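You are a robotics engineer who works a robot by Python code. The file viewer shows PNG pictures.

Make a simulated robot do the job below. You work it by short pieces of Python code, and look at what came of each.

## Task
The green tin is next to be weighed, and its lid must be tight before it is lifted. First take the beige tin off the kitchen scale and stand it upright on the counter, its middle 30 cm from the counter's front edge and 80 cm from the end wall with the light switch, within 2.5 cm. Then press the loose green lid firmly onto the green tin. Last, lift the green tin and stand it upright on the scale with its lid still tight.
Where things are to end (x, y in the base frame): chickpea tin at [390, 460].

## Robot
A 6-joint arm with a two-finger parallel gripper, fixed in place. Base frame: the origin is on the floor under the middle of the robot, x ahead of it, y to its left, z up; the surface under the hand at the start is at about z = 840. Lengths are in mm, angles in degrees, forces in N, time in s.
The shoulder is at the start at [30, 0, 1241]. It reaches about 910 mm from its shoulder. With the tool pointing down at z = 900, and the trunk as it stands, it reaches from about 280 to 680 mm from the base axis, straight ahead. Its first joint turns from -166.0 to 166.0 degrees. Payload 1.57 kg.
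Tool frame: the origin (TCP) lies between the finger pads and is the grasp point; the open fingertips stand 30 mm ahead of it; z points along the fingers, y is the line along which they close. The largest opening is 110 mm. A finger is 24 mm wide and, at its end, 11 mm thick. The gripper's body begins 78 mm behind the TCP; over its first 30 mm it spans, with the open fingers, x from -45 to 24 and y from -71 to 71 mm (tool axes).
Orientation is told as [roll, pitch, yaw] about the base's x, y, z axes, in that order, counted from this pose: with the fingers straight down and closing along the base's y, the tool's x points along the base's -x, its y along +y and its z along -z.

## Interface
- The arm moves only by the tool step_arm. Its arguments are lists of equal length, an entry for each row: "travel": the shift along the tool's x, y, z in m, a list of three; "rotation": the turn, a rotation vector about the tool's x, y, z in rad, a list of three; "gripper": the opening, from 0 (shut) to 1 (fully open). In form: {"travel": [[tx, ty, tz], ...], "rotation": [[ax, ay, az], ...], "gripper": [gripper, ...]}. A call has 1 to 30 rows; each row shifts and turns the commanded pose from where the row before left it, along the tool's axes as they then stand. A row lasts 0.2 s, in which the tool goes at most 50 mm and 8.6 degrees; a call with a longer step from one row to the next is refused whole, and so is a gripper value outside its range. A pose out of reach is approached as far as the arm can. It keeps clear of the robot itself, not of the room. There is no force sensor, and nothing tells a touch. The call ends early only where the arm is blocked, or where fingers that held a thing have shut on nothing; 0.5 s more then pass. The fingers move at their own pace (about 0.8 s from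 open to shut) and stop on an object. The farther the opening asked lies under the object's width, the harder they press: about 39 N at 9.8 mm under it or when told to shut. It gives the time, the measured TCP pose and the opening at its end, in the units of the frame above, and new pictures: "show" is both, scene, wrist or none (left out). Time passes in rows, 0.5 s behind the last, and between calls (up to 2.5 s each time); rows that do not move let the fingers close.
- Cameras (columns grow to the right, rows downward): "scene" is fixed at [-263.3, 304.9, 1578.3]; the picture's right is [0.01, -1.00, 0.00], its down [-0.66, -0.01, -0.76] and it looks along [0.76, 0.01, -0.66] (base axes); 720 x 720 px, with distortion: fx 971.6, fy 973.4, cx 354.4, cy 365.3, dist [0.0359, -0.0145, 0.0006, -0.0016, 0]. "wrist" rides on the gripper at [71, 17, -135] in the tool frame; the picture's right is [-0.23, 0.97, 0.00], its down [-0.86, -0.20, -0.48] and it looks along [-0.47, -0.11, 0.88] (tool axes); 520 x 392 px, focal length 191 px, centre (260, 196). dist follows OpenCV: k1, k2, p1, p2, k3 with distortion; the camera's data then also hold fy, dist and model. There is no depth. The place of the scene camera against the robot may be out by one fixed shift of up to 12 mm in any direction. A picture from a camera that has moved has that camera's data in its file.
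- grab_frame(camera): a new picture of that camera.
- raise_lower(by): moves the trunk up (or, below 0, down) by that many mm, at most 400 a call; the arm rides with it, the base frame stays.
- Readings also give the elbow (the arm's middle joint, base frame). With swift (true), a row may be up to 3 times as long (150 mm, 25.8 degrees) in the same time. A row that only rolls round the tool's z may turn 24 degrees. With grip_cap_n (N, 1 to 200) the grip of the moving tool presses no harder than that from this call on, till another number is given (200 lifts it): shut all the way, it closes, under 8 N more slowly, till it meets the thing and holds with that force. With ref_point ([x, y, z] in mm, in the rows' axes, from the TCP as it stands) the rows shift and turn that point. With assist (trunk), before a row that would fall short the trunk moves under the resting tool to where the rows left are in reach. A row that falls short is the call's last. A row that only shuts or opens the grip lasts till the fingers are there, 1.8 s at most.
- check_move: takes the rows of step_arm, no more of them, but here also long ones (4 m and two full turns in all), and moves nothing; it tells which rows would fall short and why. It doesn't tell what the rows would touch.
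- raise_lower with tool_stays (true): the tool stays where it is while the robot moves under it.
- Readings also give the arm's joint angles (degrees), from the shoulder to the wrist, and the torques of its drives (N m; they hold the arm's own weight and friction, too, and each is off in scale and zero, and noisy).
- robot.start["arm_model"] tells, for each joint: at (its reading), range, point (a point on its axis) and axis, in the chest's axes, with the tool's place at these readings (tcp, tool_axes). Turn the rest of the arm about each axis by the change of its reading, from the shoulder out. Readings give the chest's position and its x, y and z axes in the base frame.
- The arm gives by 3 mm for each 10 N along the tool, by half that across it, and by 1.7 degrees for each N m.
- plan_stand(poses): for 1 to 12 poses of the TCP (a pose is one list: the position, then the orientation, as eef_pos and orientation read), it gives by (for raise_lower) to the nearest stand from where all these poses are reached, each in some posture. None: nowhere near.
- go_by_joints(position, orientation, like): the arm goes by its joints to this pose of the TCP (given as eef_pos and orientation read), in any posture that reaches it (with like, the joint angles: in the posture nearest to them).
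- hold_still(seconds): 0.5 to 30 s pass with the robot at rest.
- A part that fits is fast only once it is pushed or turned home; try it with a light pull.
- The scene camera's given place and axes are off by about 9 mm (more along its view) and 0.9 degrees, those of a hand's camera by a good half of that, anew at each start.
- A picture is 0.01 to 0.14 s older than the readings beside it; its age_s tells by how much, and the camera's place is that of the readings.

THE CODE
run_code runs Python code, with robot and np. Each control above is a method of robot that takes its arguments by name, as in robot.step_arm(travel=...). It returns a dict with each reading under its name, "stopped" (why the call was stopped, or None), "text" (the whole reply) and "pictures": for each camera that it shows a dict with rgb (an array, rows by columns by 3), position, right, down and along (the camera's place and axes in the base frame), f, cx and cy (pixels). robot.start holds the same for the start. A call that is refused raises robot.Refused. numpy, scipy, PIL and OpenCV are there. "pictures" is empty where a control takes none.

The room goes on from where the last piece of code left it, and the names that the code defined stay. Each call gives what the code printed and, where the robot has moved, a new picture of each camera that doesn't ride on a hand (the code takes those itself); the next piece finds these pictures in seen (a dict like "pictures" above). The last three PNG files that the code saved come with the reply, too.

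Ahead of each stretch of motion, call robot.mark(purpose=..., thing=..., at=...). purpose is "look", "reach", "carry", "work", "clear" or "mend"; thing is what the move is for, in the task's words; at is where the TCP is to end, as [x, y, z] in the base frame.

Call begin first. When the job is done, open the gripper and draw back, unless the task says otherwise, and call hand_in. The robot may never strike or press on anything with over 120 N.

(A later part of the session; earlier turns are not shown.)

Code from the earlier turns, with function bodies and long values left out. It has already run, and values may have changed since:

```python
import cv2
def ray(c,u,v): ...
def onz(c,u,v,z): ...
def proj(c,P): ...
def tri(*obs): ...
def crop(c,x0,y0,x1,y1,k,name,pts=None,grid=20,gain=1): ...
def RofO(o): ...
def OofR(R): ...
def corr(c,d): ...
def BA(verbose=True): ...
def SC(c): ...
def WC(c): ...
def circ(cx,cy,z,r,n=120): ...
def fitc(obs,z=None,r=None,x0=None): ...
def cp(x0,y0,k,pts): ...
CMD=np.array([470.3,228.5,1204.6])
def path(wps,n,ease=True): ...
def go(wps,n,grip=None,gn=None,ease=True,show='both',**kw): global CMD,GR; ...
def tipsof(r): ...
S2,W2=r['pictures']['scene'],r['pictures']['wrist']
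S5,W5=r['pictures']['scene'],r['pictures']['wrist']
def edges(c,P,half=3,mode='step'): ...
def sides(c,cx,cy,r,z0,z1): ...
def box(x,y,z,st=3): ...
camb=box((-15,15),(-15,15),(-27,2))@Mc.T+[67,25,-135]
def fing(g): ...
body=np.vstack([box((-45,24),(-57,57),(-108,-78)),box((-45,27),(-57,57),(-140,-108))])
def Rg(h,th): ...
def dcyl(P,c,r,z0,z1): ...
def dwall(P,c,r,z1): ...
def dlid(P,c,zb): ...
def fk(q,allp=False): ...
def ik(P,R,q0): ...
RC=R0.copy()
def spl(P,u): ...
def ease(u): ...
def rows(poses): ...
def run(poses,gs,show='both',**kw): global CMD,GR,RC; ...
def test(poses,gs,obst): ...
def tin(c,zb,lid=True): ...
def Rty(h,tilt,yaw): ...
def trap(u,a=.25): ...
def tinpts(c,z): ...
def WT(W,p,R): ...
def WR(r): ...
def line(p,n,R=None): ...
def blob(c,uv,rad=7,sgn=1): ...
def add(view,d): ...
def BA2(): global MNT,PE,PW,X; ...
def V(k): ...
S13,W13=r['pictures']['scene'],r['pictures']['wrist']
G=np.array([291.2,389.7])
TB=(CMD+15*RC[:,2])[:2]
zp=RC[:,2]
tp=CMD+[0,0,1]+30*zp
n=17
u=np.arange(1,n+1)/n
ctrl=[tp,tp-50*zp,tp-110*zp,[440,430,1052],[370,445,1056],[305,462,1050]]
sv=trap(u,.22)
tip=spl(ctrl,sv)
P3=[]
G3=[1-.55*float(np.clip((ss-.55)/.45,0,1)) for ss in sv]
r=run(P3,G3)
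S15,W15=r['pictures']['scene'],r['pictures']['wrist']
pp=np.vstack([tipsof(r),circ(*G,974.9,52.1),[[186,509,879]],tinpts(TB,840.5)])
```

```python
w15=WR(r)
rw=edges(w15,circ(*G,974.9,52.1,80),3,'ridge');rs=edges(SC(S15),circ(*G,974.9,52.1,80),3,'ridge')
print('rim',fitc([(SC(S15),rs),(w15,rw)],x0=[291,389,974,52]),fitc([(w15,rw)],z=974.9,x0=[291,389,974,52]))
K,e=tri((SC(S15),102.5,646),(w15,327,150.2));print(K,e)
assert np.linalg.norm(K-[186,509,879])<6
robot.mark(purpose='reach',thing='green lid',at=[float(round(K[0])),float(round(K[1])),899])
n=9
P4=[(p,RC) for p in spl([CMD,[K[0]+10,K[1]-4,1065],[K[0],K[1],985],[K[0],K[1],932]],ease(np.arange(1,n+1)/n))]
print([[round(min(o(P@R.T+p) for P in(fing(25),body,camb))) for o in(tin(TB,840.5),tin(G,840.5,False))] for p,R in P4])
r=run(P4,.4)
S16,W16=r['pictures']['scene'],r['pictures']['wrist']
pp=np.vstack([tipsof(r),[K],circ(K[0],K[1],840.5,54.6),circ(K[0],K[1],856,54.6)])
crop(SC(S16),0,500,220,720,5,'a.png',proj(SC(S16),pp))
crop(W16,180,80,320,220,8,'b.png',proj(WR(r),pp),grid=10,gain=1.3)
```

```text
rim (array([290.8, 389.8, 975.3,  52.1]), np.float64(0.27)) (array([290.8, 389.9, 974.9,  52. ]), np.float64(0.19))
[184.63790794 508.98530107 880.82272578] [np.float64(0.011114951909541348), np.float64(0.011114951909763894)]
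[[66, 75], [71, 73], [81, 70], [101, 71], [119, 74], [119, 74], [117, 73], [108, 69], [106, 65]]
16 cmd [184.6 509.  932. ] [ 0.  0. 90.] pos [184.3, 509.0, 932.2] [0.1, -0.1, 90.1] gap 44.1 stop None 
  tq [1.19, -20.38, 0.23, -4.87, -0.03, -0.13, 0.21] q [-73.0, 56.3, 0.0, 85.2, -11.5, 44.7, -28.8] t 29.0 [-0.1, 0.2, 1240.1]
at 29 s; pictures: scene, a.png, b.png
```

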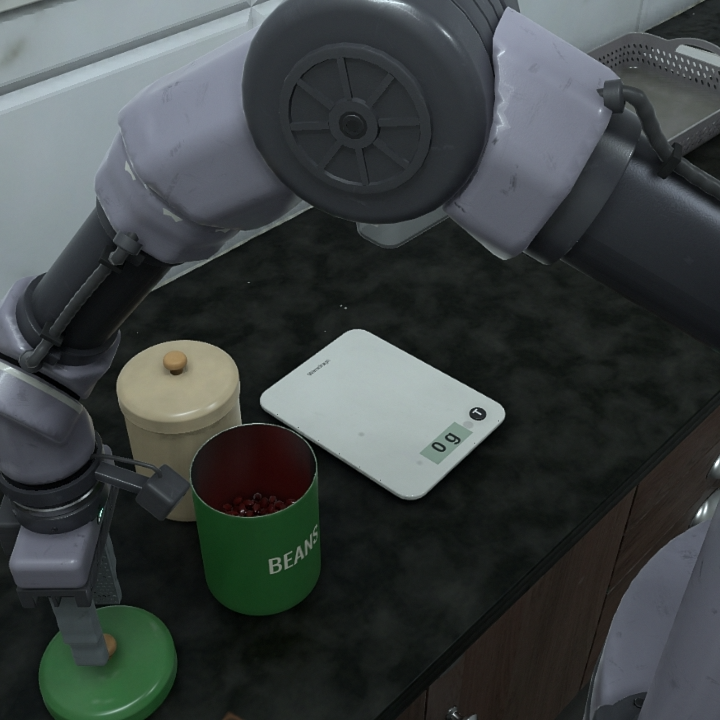

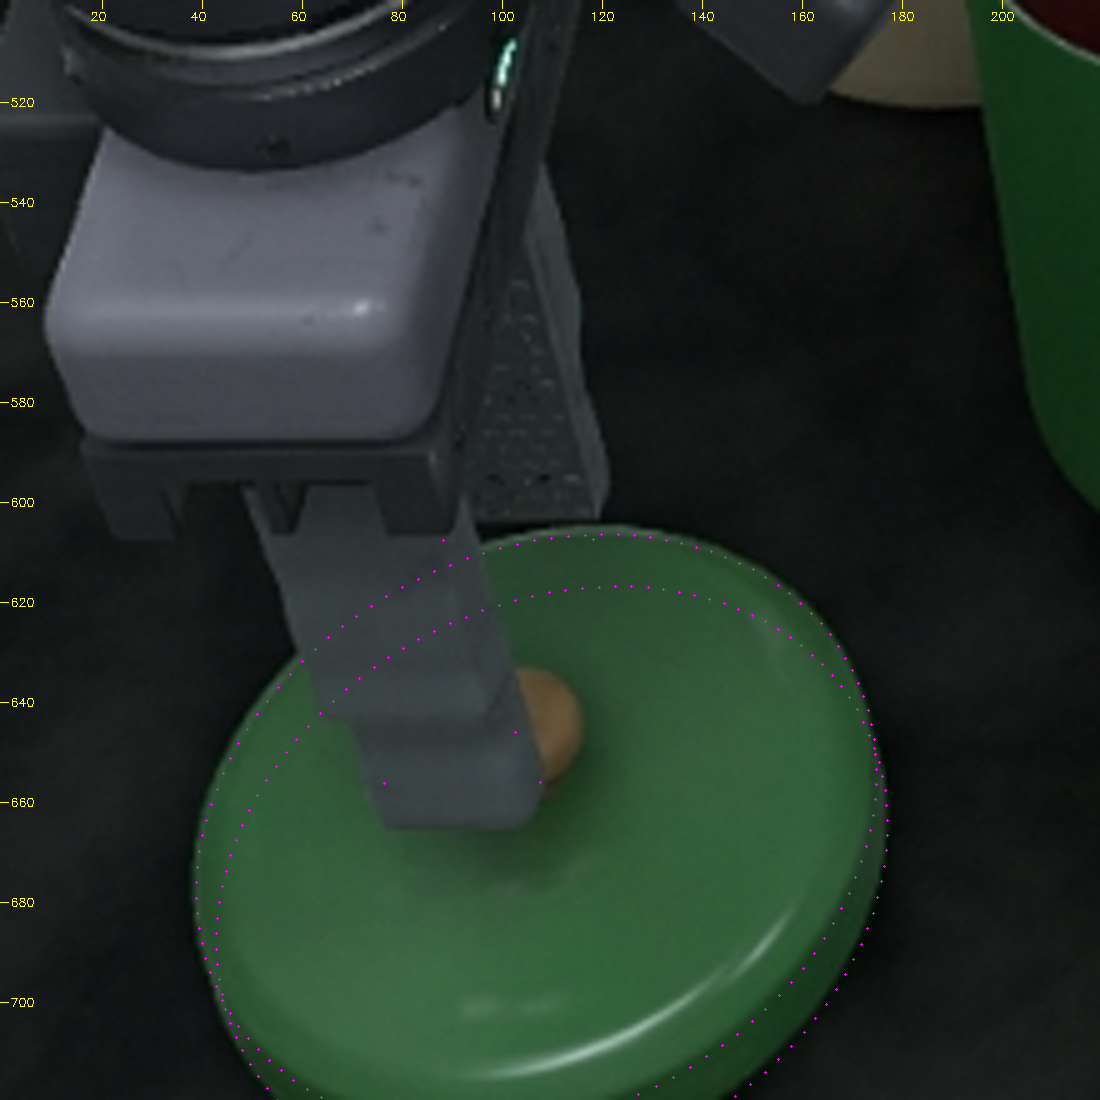

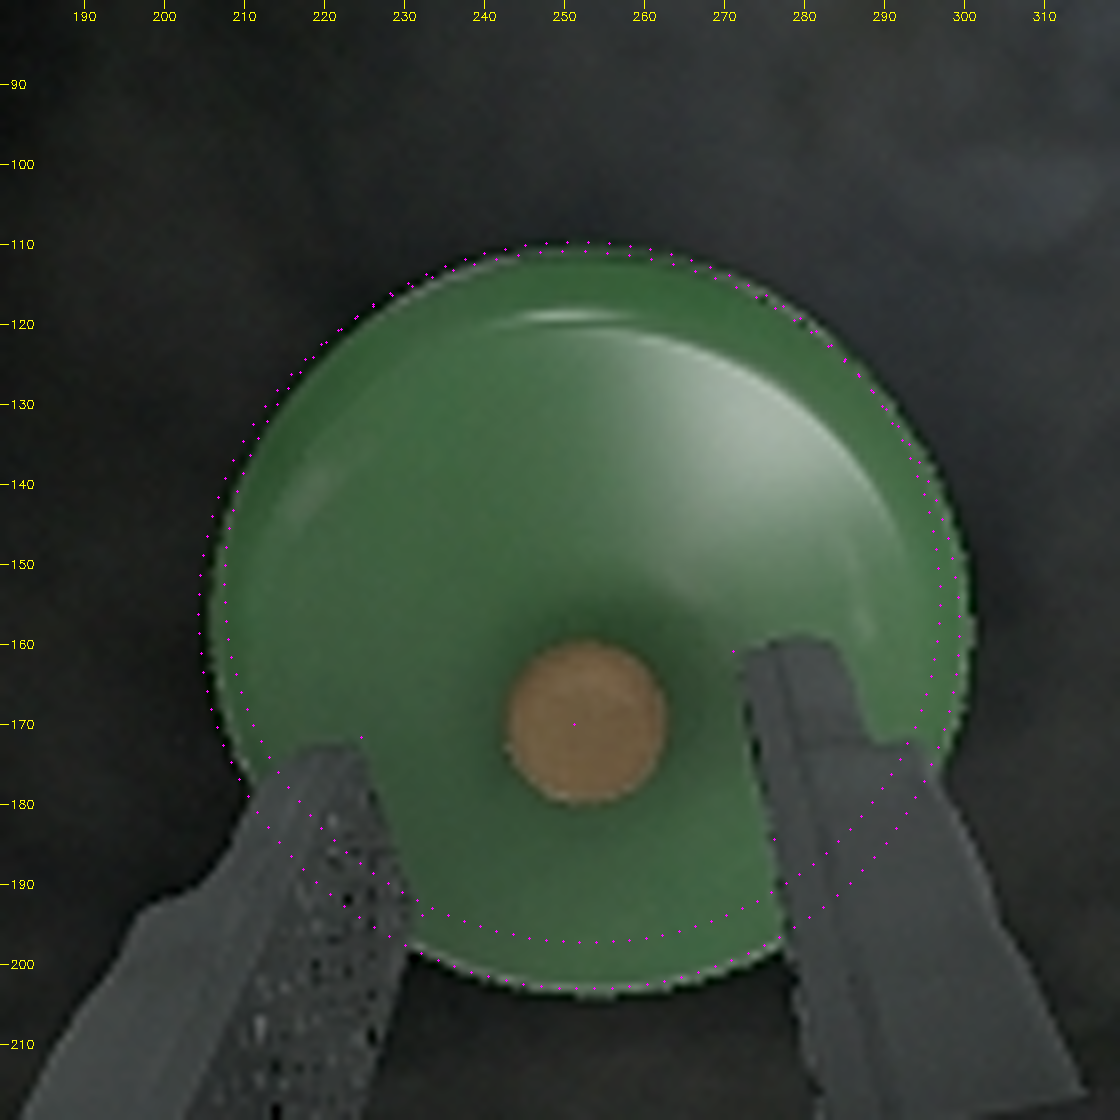

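```python
K,e=tri((SC(S15),102.5,646),(w15,327,150.2),(WR(r),252.7,169.7));print(K,e)
r=run(line([183.2,509,900],4),.33,show='none')
r=run([(CMD.copy(),RC)],0.)
S18,W18=r['pictures']['scene'],r['pictures']['wrist']
crop(W18,180,80,320,220,8,'b.png',grid=10,gain=1.3)
```

```text
[184.06861936 508.95569516 880.81197275] [np.float64(0.48885579541446855), np.float64(0.5488158672763287), np.float64(0.9532448897379358)]
17 cmd [183.2 509.  900. ] [ 0.  0. 90.] pos [182.7, 507.9, 899.2] [0.1, -0.1, 90.1] gap 36.3 stop None 
  tq [0.98, -20.21, 0.18, -5.02, 0.0, -0.14, 0.19] q [-73.2, 60.4, 0.0, 84.0, -10.5, 41.4, -27.8] t 30.1 [-0.2, 0.2, 1240.1]
18 cmd [183.2 509.  900. ] [ 0.  0. 90.] pos [182.7, 508.0, 899.3] [0.1, -0.1, 90.3] gap 18.9 stop None 
  tq [1.19, -20.51, 0.27, -4.51, -0.14, -0.08, 0.19] q [-73.2, 60.4, 0.0, 84.0, -10.6, 41.3, -27.7] t 30.8 [-0.3, 0.3, 1240.1]
at 31 s; pictures: scene, b.png
```

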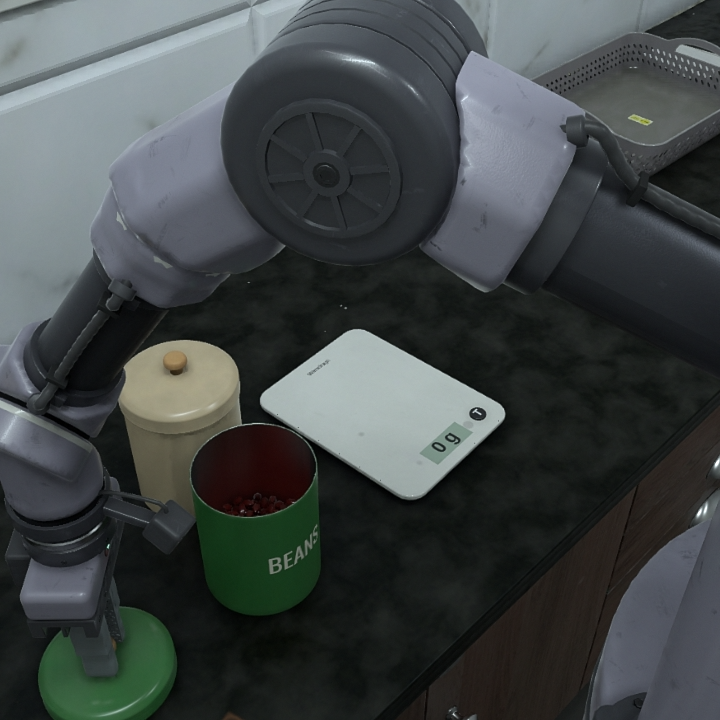

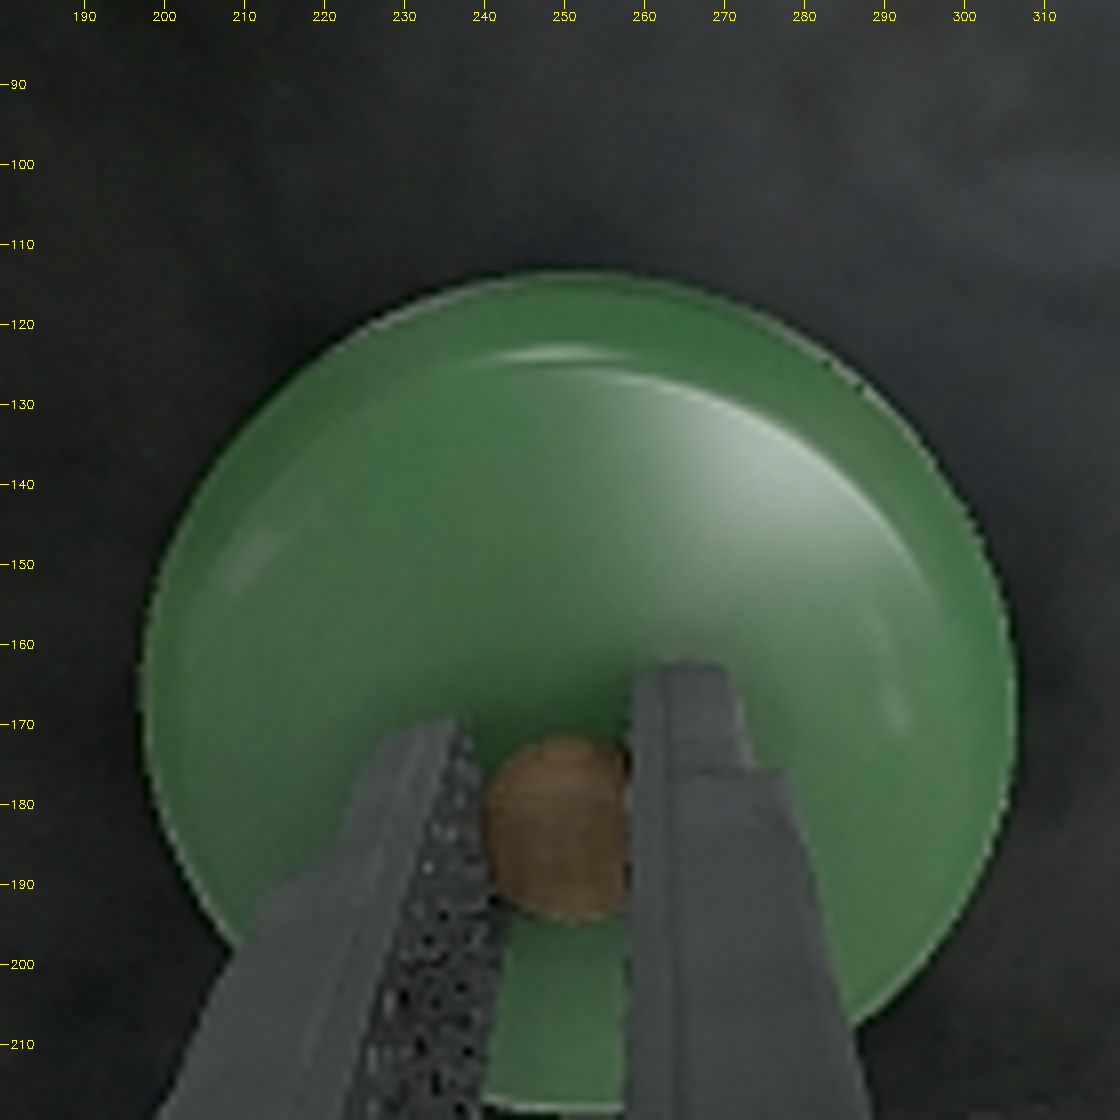

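```python
G=np.array([290.8,389.8])
robot.mark(purpose='carry',thing='green lid',at=[291,389,1020])
n=13
P5=[(p,RC) for p in spl([CMD,[185,507,1000],[205,485,1075],[290.8,389,1080],[290.8,389,1040]],ease(np.arange(1,n+1)/n))]
cl=[[round(o(circ(p[0],p[1],p[2]-59,55))) for o in(tin(TB,840.5),tin(G,840.5,False))] for p,R in P5];print(cl)
assert min(min(c) for c in cl[:-3])>15
r=run(P5,0.)
S19,W19=r['pictures']['scene'],r['pictures']['wrist']
pp=np.vstack([circ(*G,975.3,52.1),circ(*G,r['eef_pos'][2]-58.8,54.6)])
crop(SC(S19),170,380,340,540,7,'a.png',proj(SC(S19),pp),grid=10,gain=1.3)
crop(W19,180,80,320,220,8,'b.png',proj(WR(r),np.vstack([pp,circ(*G,841.5,51.3)])),grid=10,gain=1.6)
```

```text
[[110, 53], [110, 52], [109, 51], [107, 49], [103, 45], [94, 35], [80, 33], [64, 42], [52, 43], [41, 37], [29, 23], [22, 10], [21, 6]]
19 cmd [ 290.8  389.  1040. ] [ 0.  0. 90.] pos [290.1, 388.5, 1040.3] [0.0, -0.2, 90.0] gap 18.8 stop None 
  tq [0.39, -16.15, -0.21, -5.43, 0.0, -0.14, 0.17] q [-56.0, 35.9, 0.0, 102.7, -12.4, 48.1, -46.8] t 33.9 [-0.1, 0.3, 1240.1]
at 34 s; pictures: scene, a.png, b.png
```

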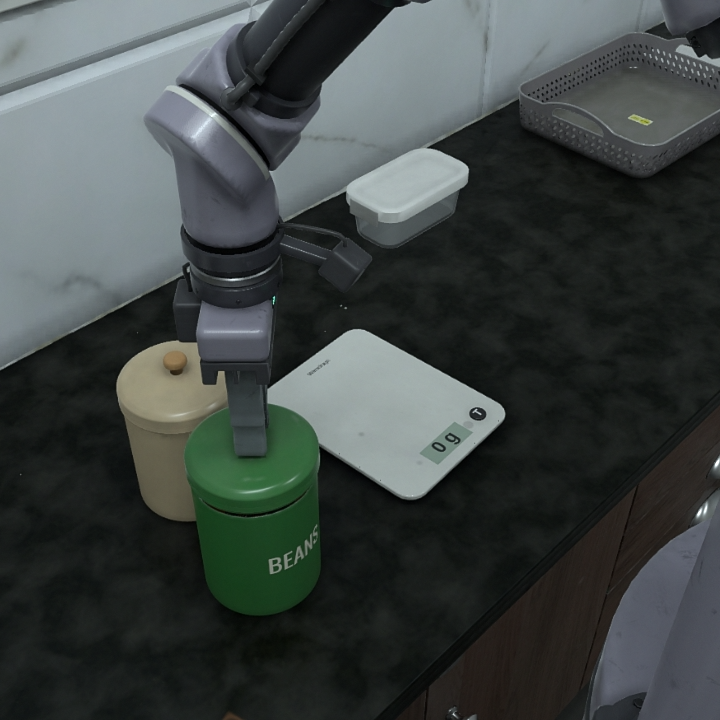

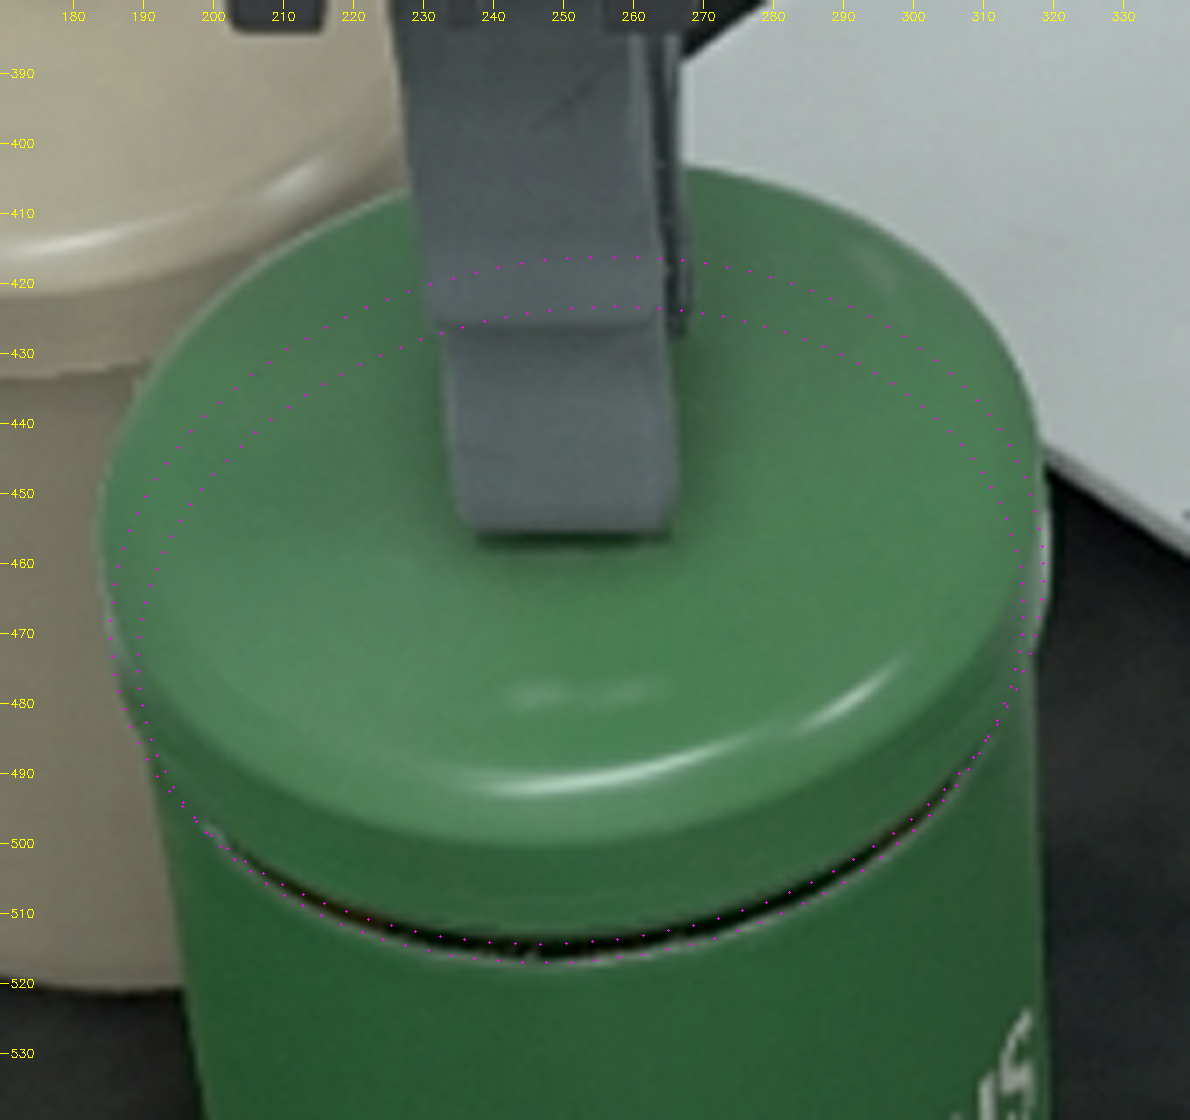

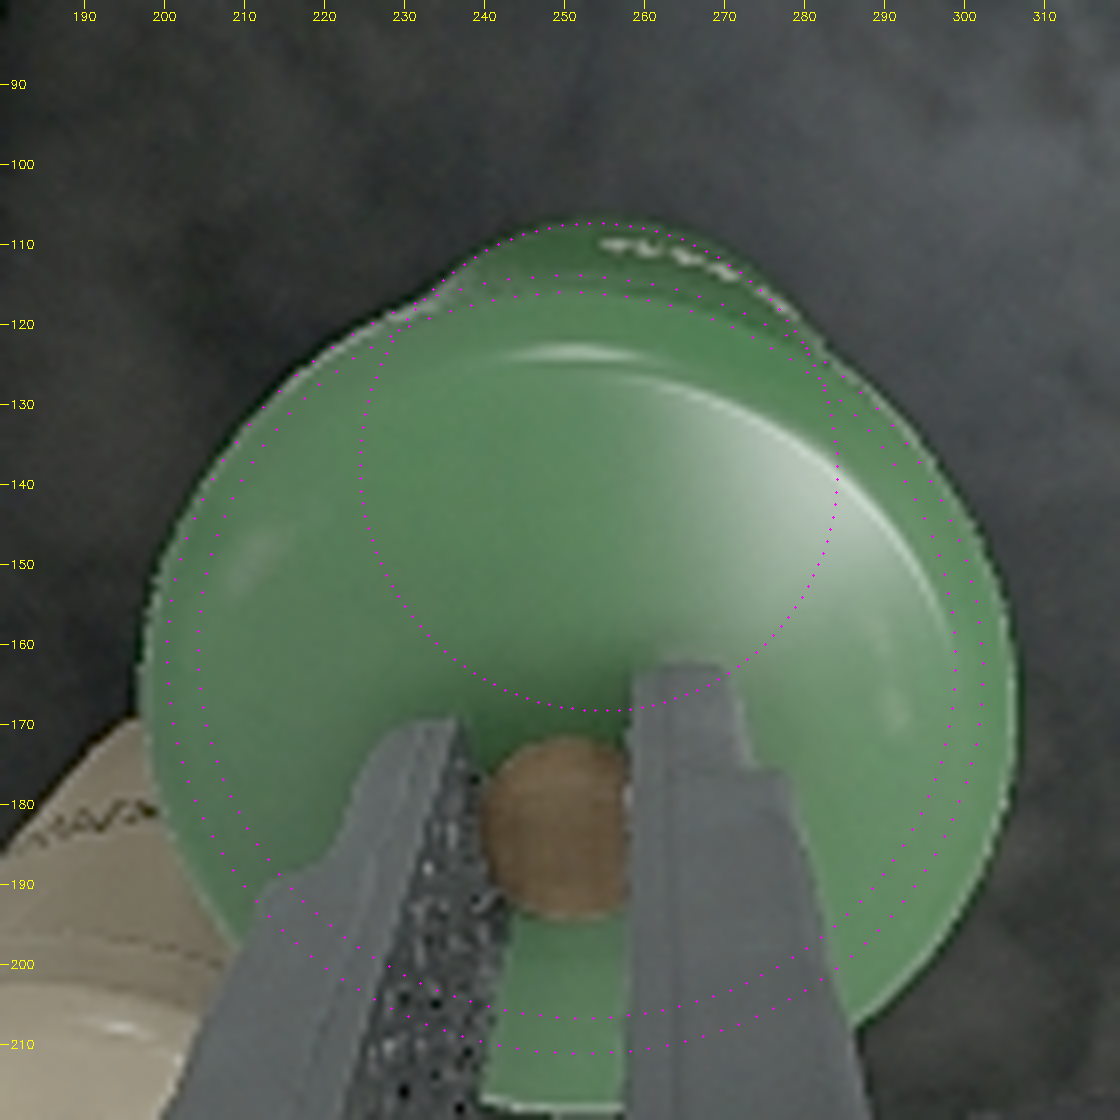

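```python
robot.mark(purpose='work',thing='green lid',at=[291,389,1019])
r=run(line([290.8,389.3,1023],5),0.)
S20,W20=r['pictures']['scene'],r['pictures']['wrist']
pp=np.vstack([circ(*G,r['eef_pos'][2]-58.8,54.6),circ(*G,841.5,51.3)])
crop(SC(S20),150,380,370,630,5,'a.png',proj(SC(S20),pp),grid=10,gain=1.3)
crop(W20,180,80,320,220,8,'b.png',proj(WR(r),pp),grid=10,gain=1.6)
```

```text
20 cmd [ 290.8  389.3 1023. ] [ 0.  0. 90.] pos [291.4, 388.5, 1021.9] [0.0, -0.1, 90.0] gap 18.8 stop None 
  tq [1.21, -17.41, 0.29, -5.0, -0.05, -0.19, 0.22] q [-56.1, 37.9, 0.0, 103.0, -11.6, 45.4, -46.0] t 35.1 [-0.1, 0.3, 1240.1]
at 35 s; pictures: scene, a.png, b.png
```

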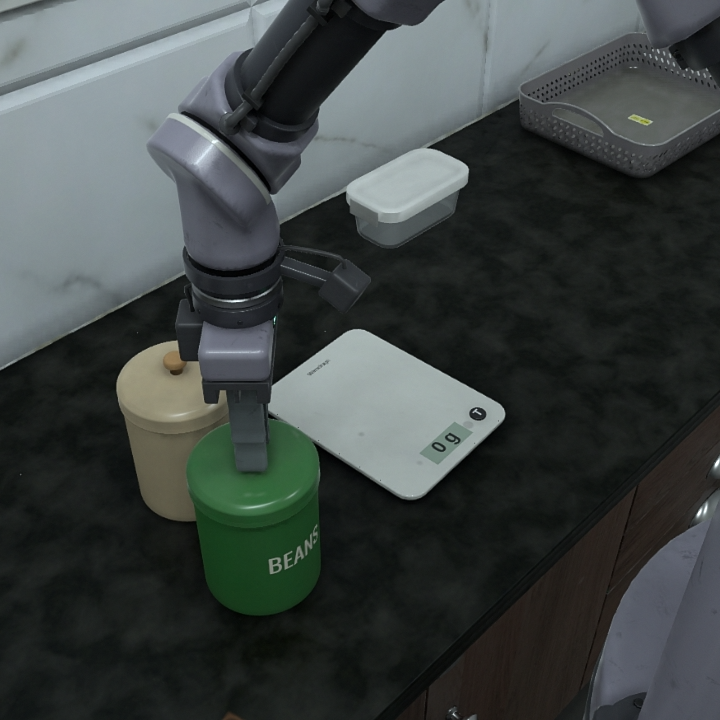

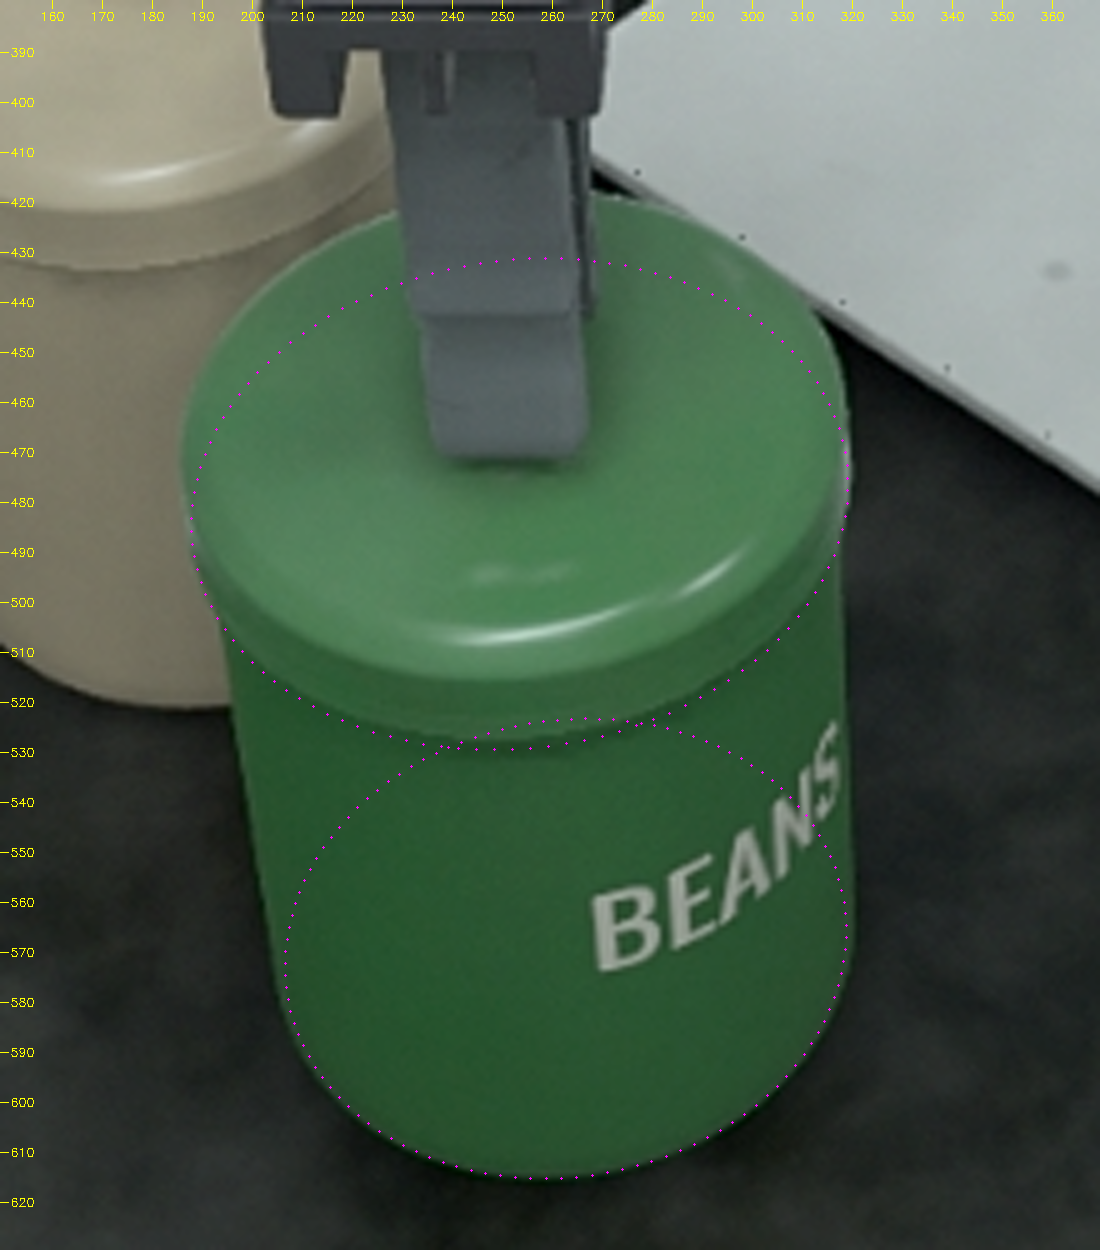

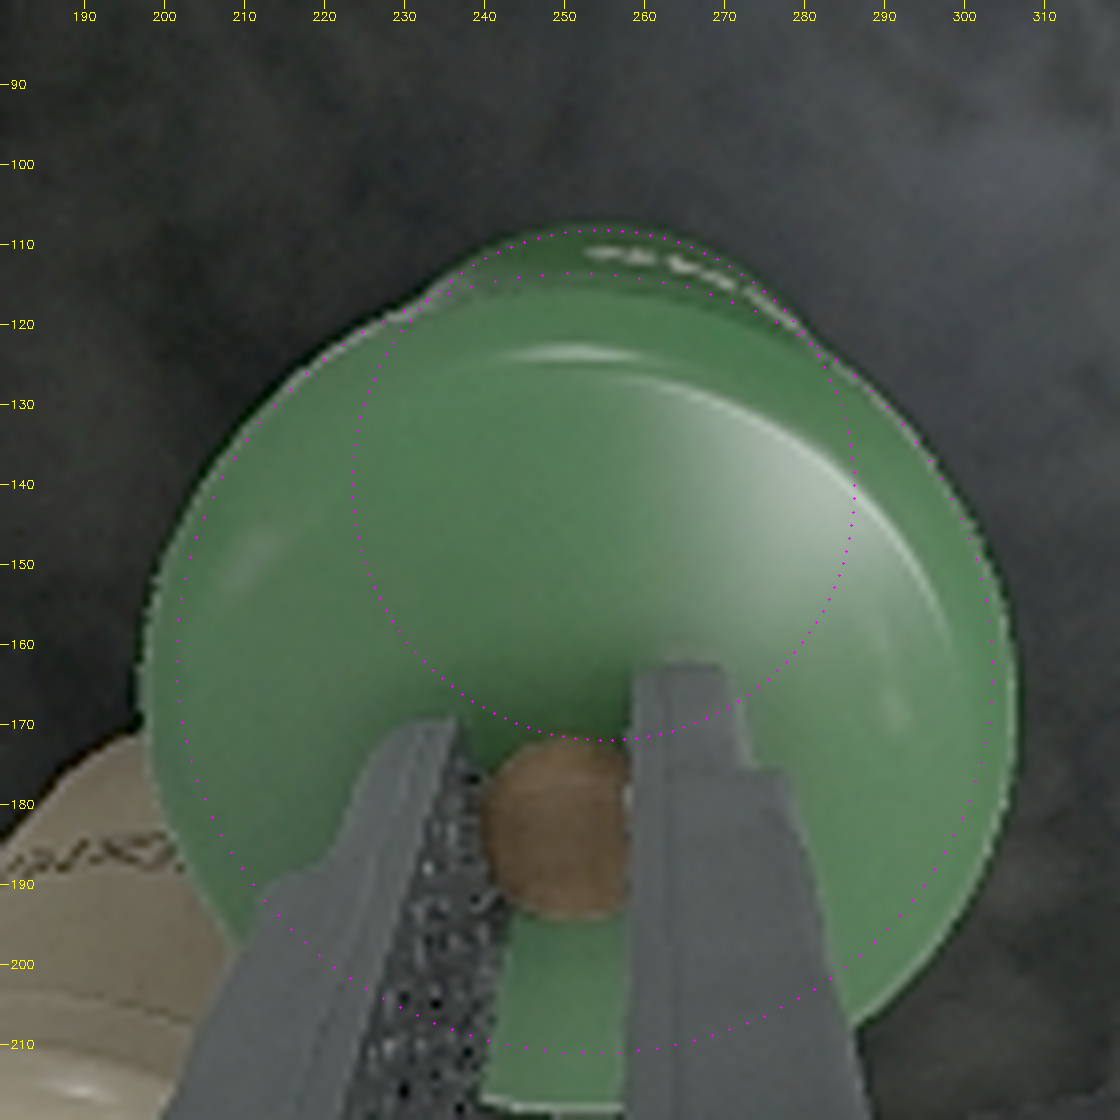

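```python
r=run(line([290.6,389.4,1005],6),0.)
S21,W21=r['pictures']['scene'],r['pictures']['wrist']
print('force',(r['joint torques'][1]+17)/.468)
crop(SC(S21),150,380,370,630,5,'a.png',proj(SC(S21),pp),grid=10,gain=1.3)
crop(W21,180,80,320,220,8,'b.png',grid=10,gain=1.6)
```

```text
21 cmd [ 290.6  389.4 1005. ] [ 0.  0. 90.] pos [290.4, 387.8, 1018.2] [-0.2, -0.5, 90.2] gap 19.2 stop None 
  tq [0.77, -0.99, 0.25, 1.24, -0.04, -0.32, 0.14] q [-56.1, 38.5, 0.0, 103.1, -11.2, 44.1, -45.7] t 36.5 [-0.1, -1.8, 1240.1]
force 34.20940170940171
at 36 s; pictures: scene, a.png, b.png
```

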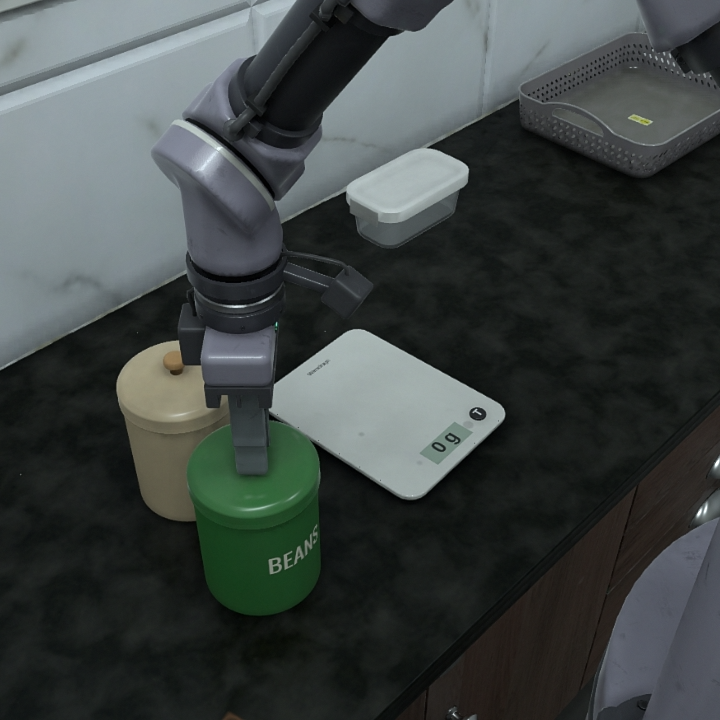

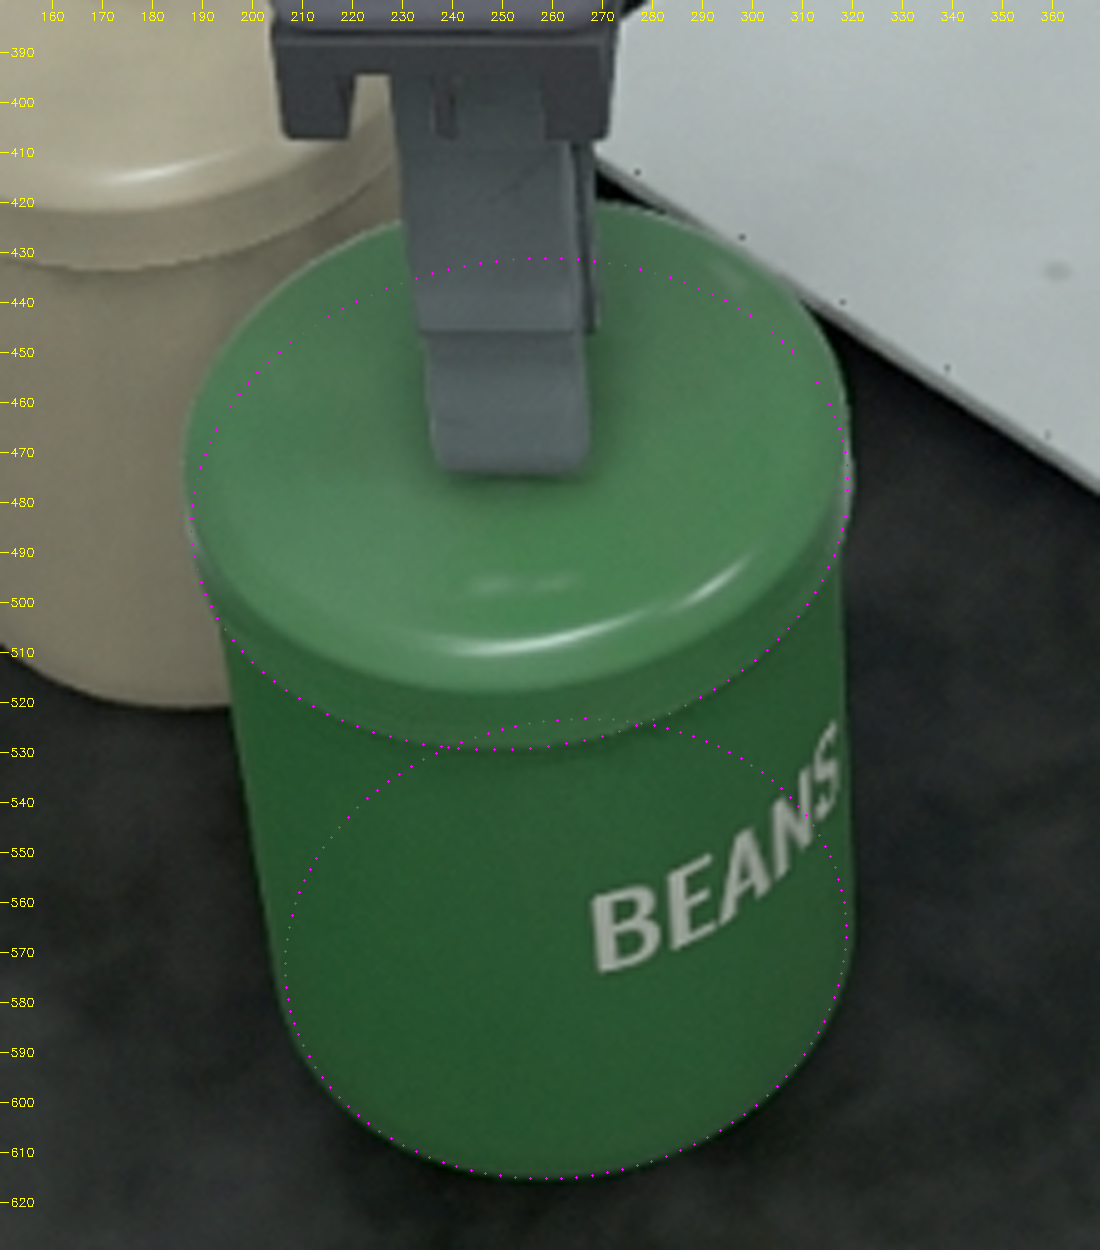

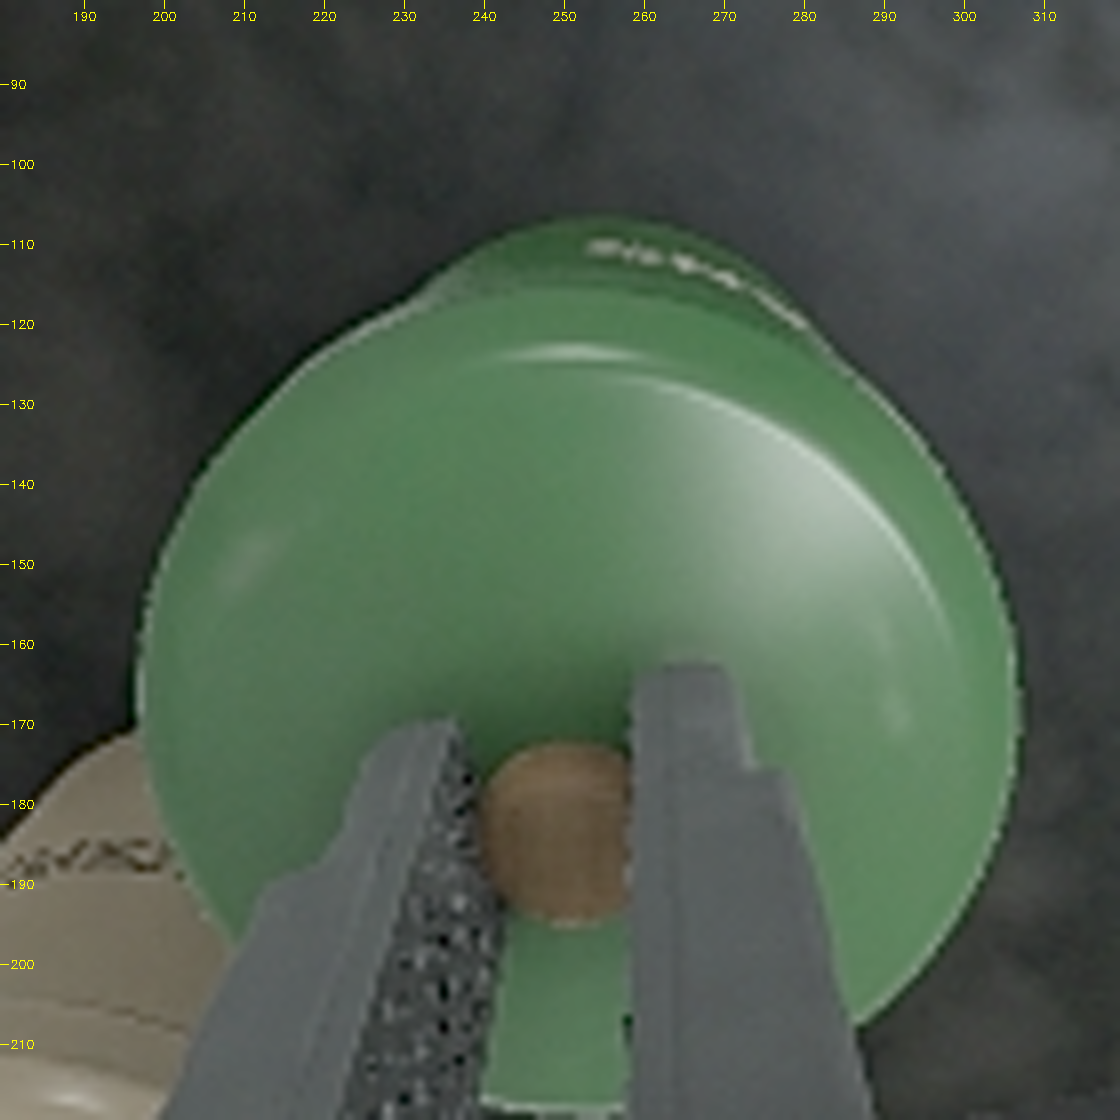

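```python
r=run(line([290.7,389.2,1020.5],4),0.)
S22,W22=r['pictures']['scene'],r['pictures']['wrist']
print('force',(r['joint torques'][1]+17)/.468)
def shift(A,Bb,x0,y0,x1,y1):
    a=cv2.cvtColor(A['rgb'],cv2.COLOR_RGB2GRAY).astype(np.float32);b=cv2.cvtColor(Bb['rgb'],cv2.COLOR_RGB2GRAY).astype(np.float32)
    M=np.array([[1,0,x0],[0,1,y0]],np.float32)
    cc,M=cv2.findTransformECC(a[y0:y1,x0:x1].copy(),b,M,cv2.MOTION_TRANSLATION,(3,100,1e-5),None,3)
    return (M[:,2]-[x0,y0]).round(2),round(cc,3)
print('lid',shift(S21,S22,215,495,300,522),'label',shift(S21,S22,262,535,312,580))
crop(SC(S22),150,380,370,630,5,'a.png',proj(SC(S22),pp),grid=10,gain=1.3)
```

```text
22 cmd [ 290.7  389.2 1020.5] [ 0.  0. 90.] pos [289.9, 388.3, 1020.4] [0.1, -0.1, 90.1] gap 19.1 stop None 
  tq [1.21, -16.6, 0.3, -4.78, -0.03, -0.15, 0.2] q [-56.1, 38.2, 0.0, 103.1, -11.5, 45.0, -45.9] t 37.6 [-0.3, 1.1, 1240.1]
force 0.8547008547008517
lid (array([-0.21, -1.18]), 0.999) label (array([-0.03, -0.01]), 0.998)
at 38 s; pictures: scene, a.png
```

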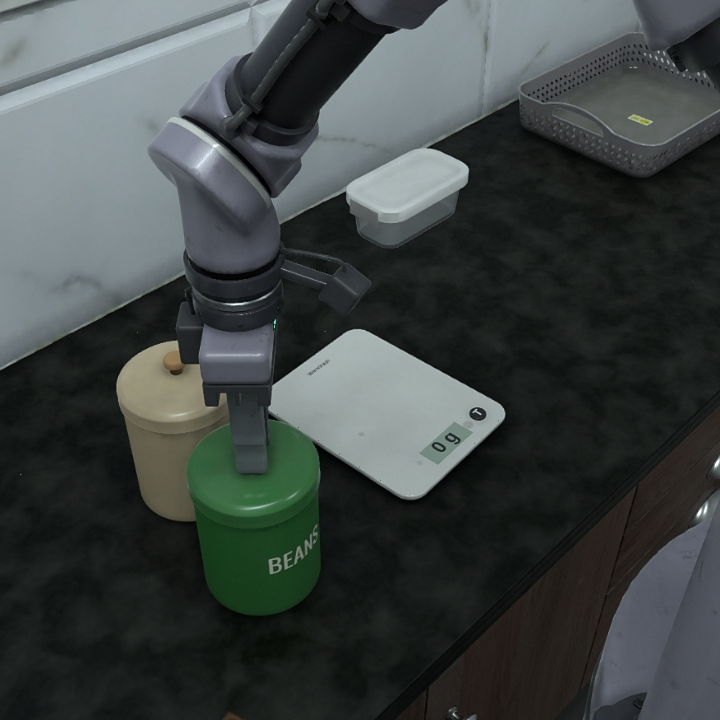

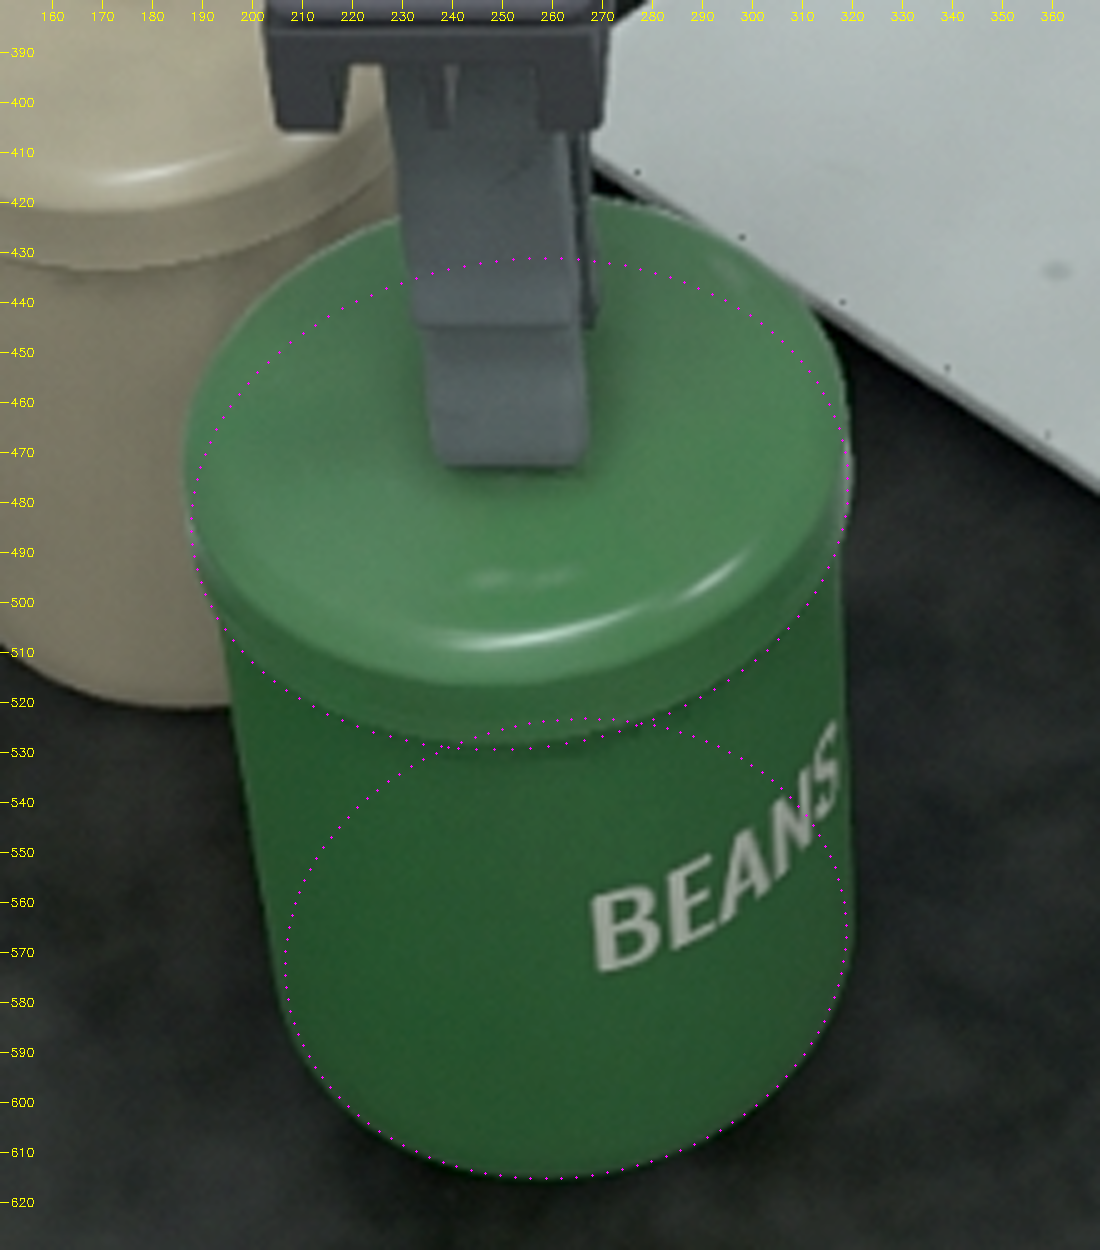

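```python
print('beige under press',shift(S2,S5,335,310,410,338),'green 20->21',shift(S20,S21,215,495,300,522))
r=run(line([290.7,389.2,1024.5],3),0.)
S23,W23=r['pictures']['scene'],r['pictures']['wrist']
print('force',(r['joint torques'][1]+17)/.468)
print('lid',shift(S21,S23,215,495,300,522),'label',shift(S21,S23,262,535,312,580))
crop(SC(S23),150,380,370,630,5,'a.png',proj(SC(S23),pp),grid=10,gain=1.3)
```

```text
beige under press (array([-0.2 , -0.24]), 0.999) green 20->21 (array([0.54, 2.07]), 0.998)
23 cmd [ 290.7  389.2 1024.5] [ 0.  0. 90.] pos [290.8, 389.0, 1023.2] [0.1, -0.1, 90.1] gap 19.1 stop None 
  tq [0.97, -16.95, 0.2, -5.62, -0.13, -0.02, 0.17] q [-56.1, 37.8, 0.0, 103.0, -11.7, 45.6, -46.0] t 38.3 [-0.2, 1.1, 1240.2]
force 0.10683760683760835
lid (array([-0.5, -4.5]), 0.998) label (array([-0.05, -0.01]), 0.998)
at 38 s; pictures: scene, a.png
```

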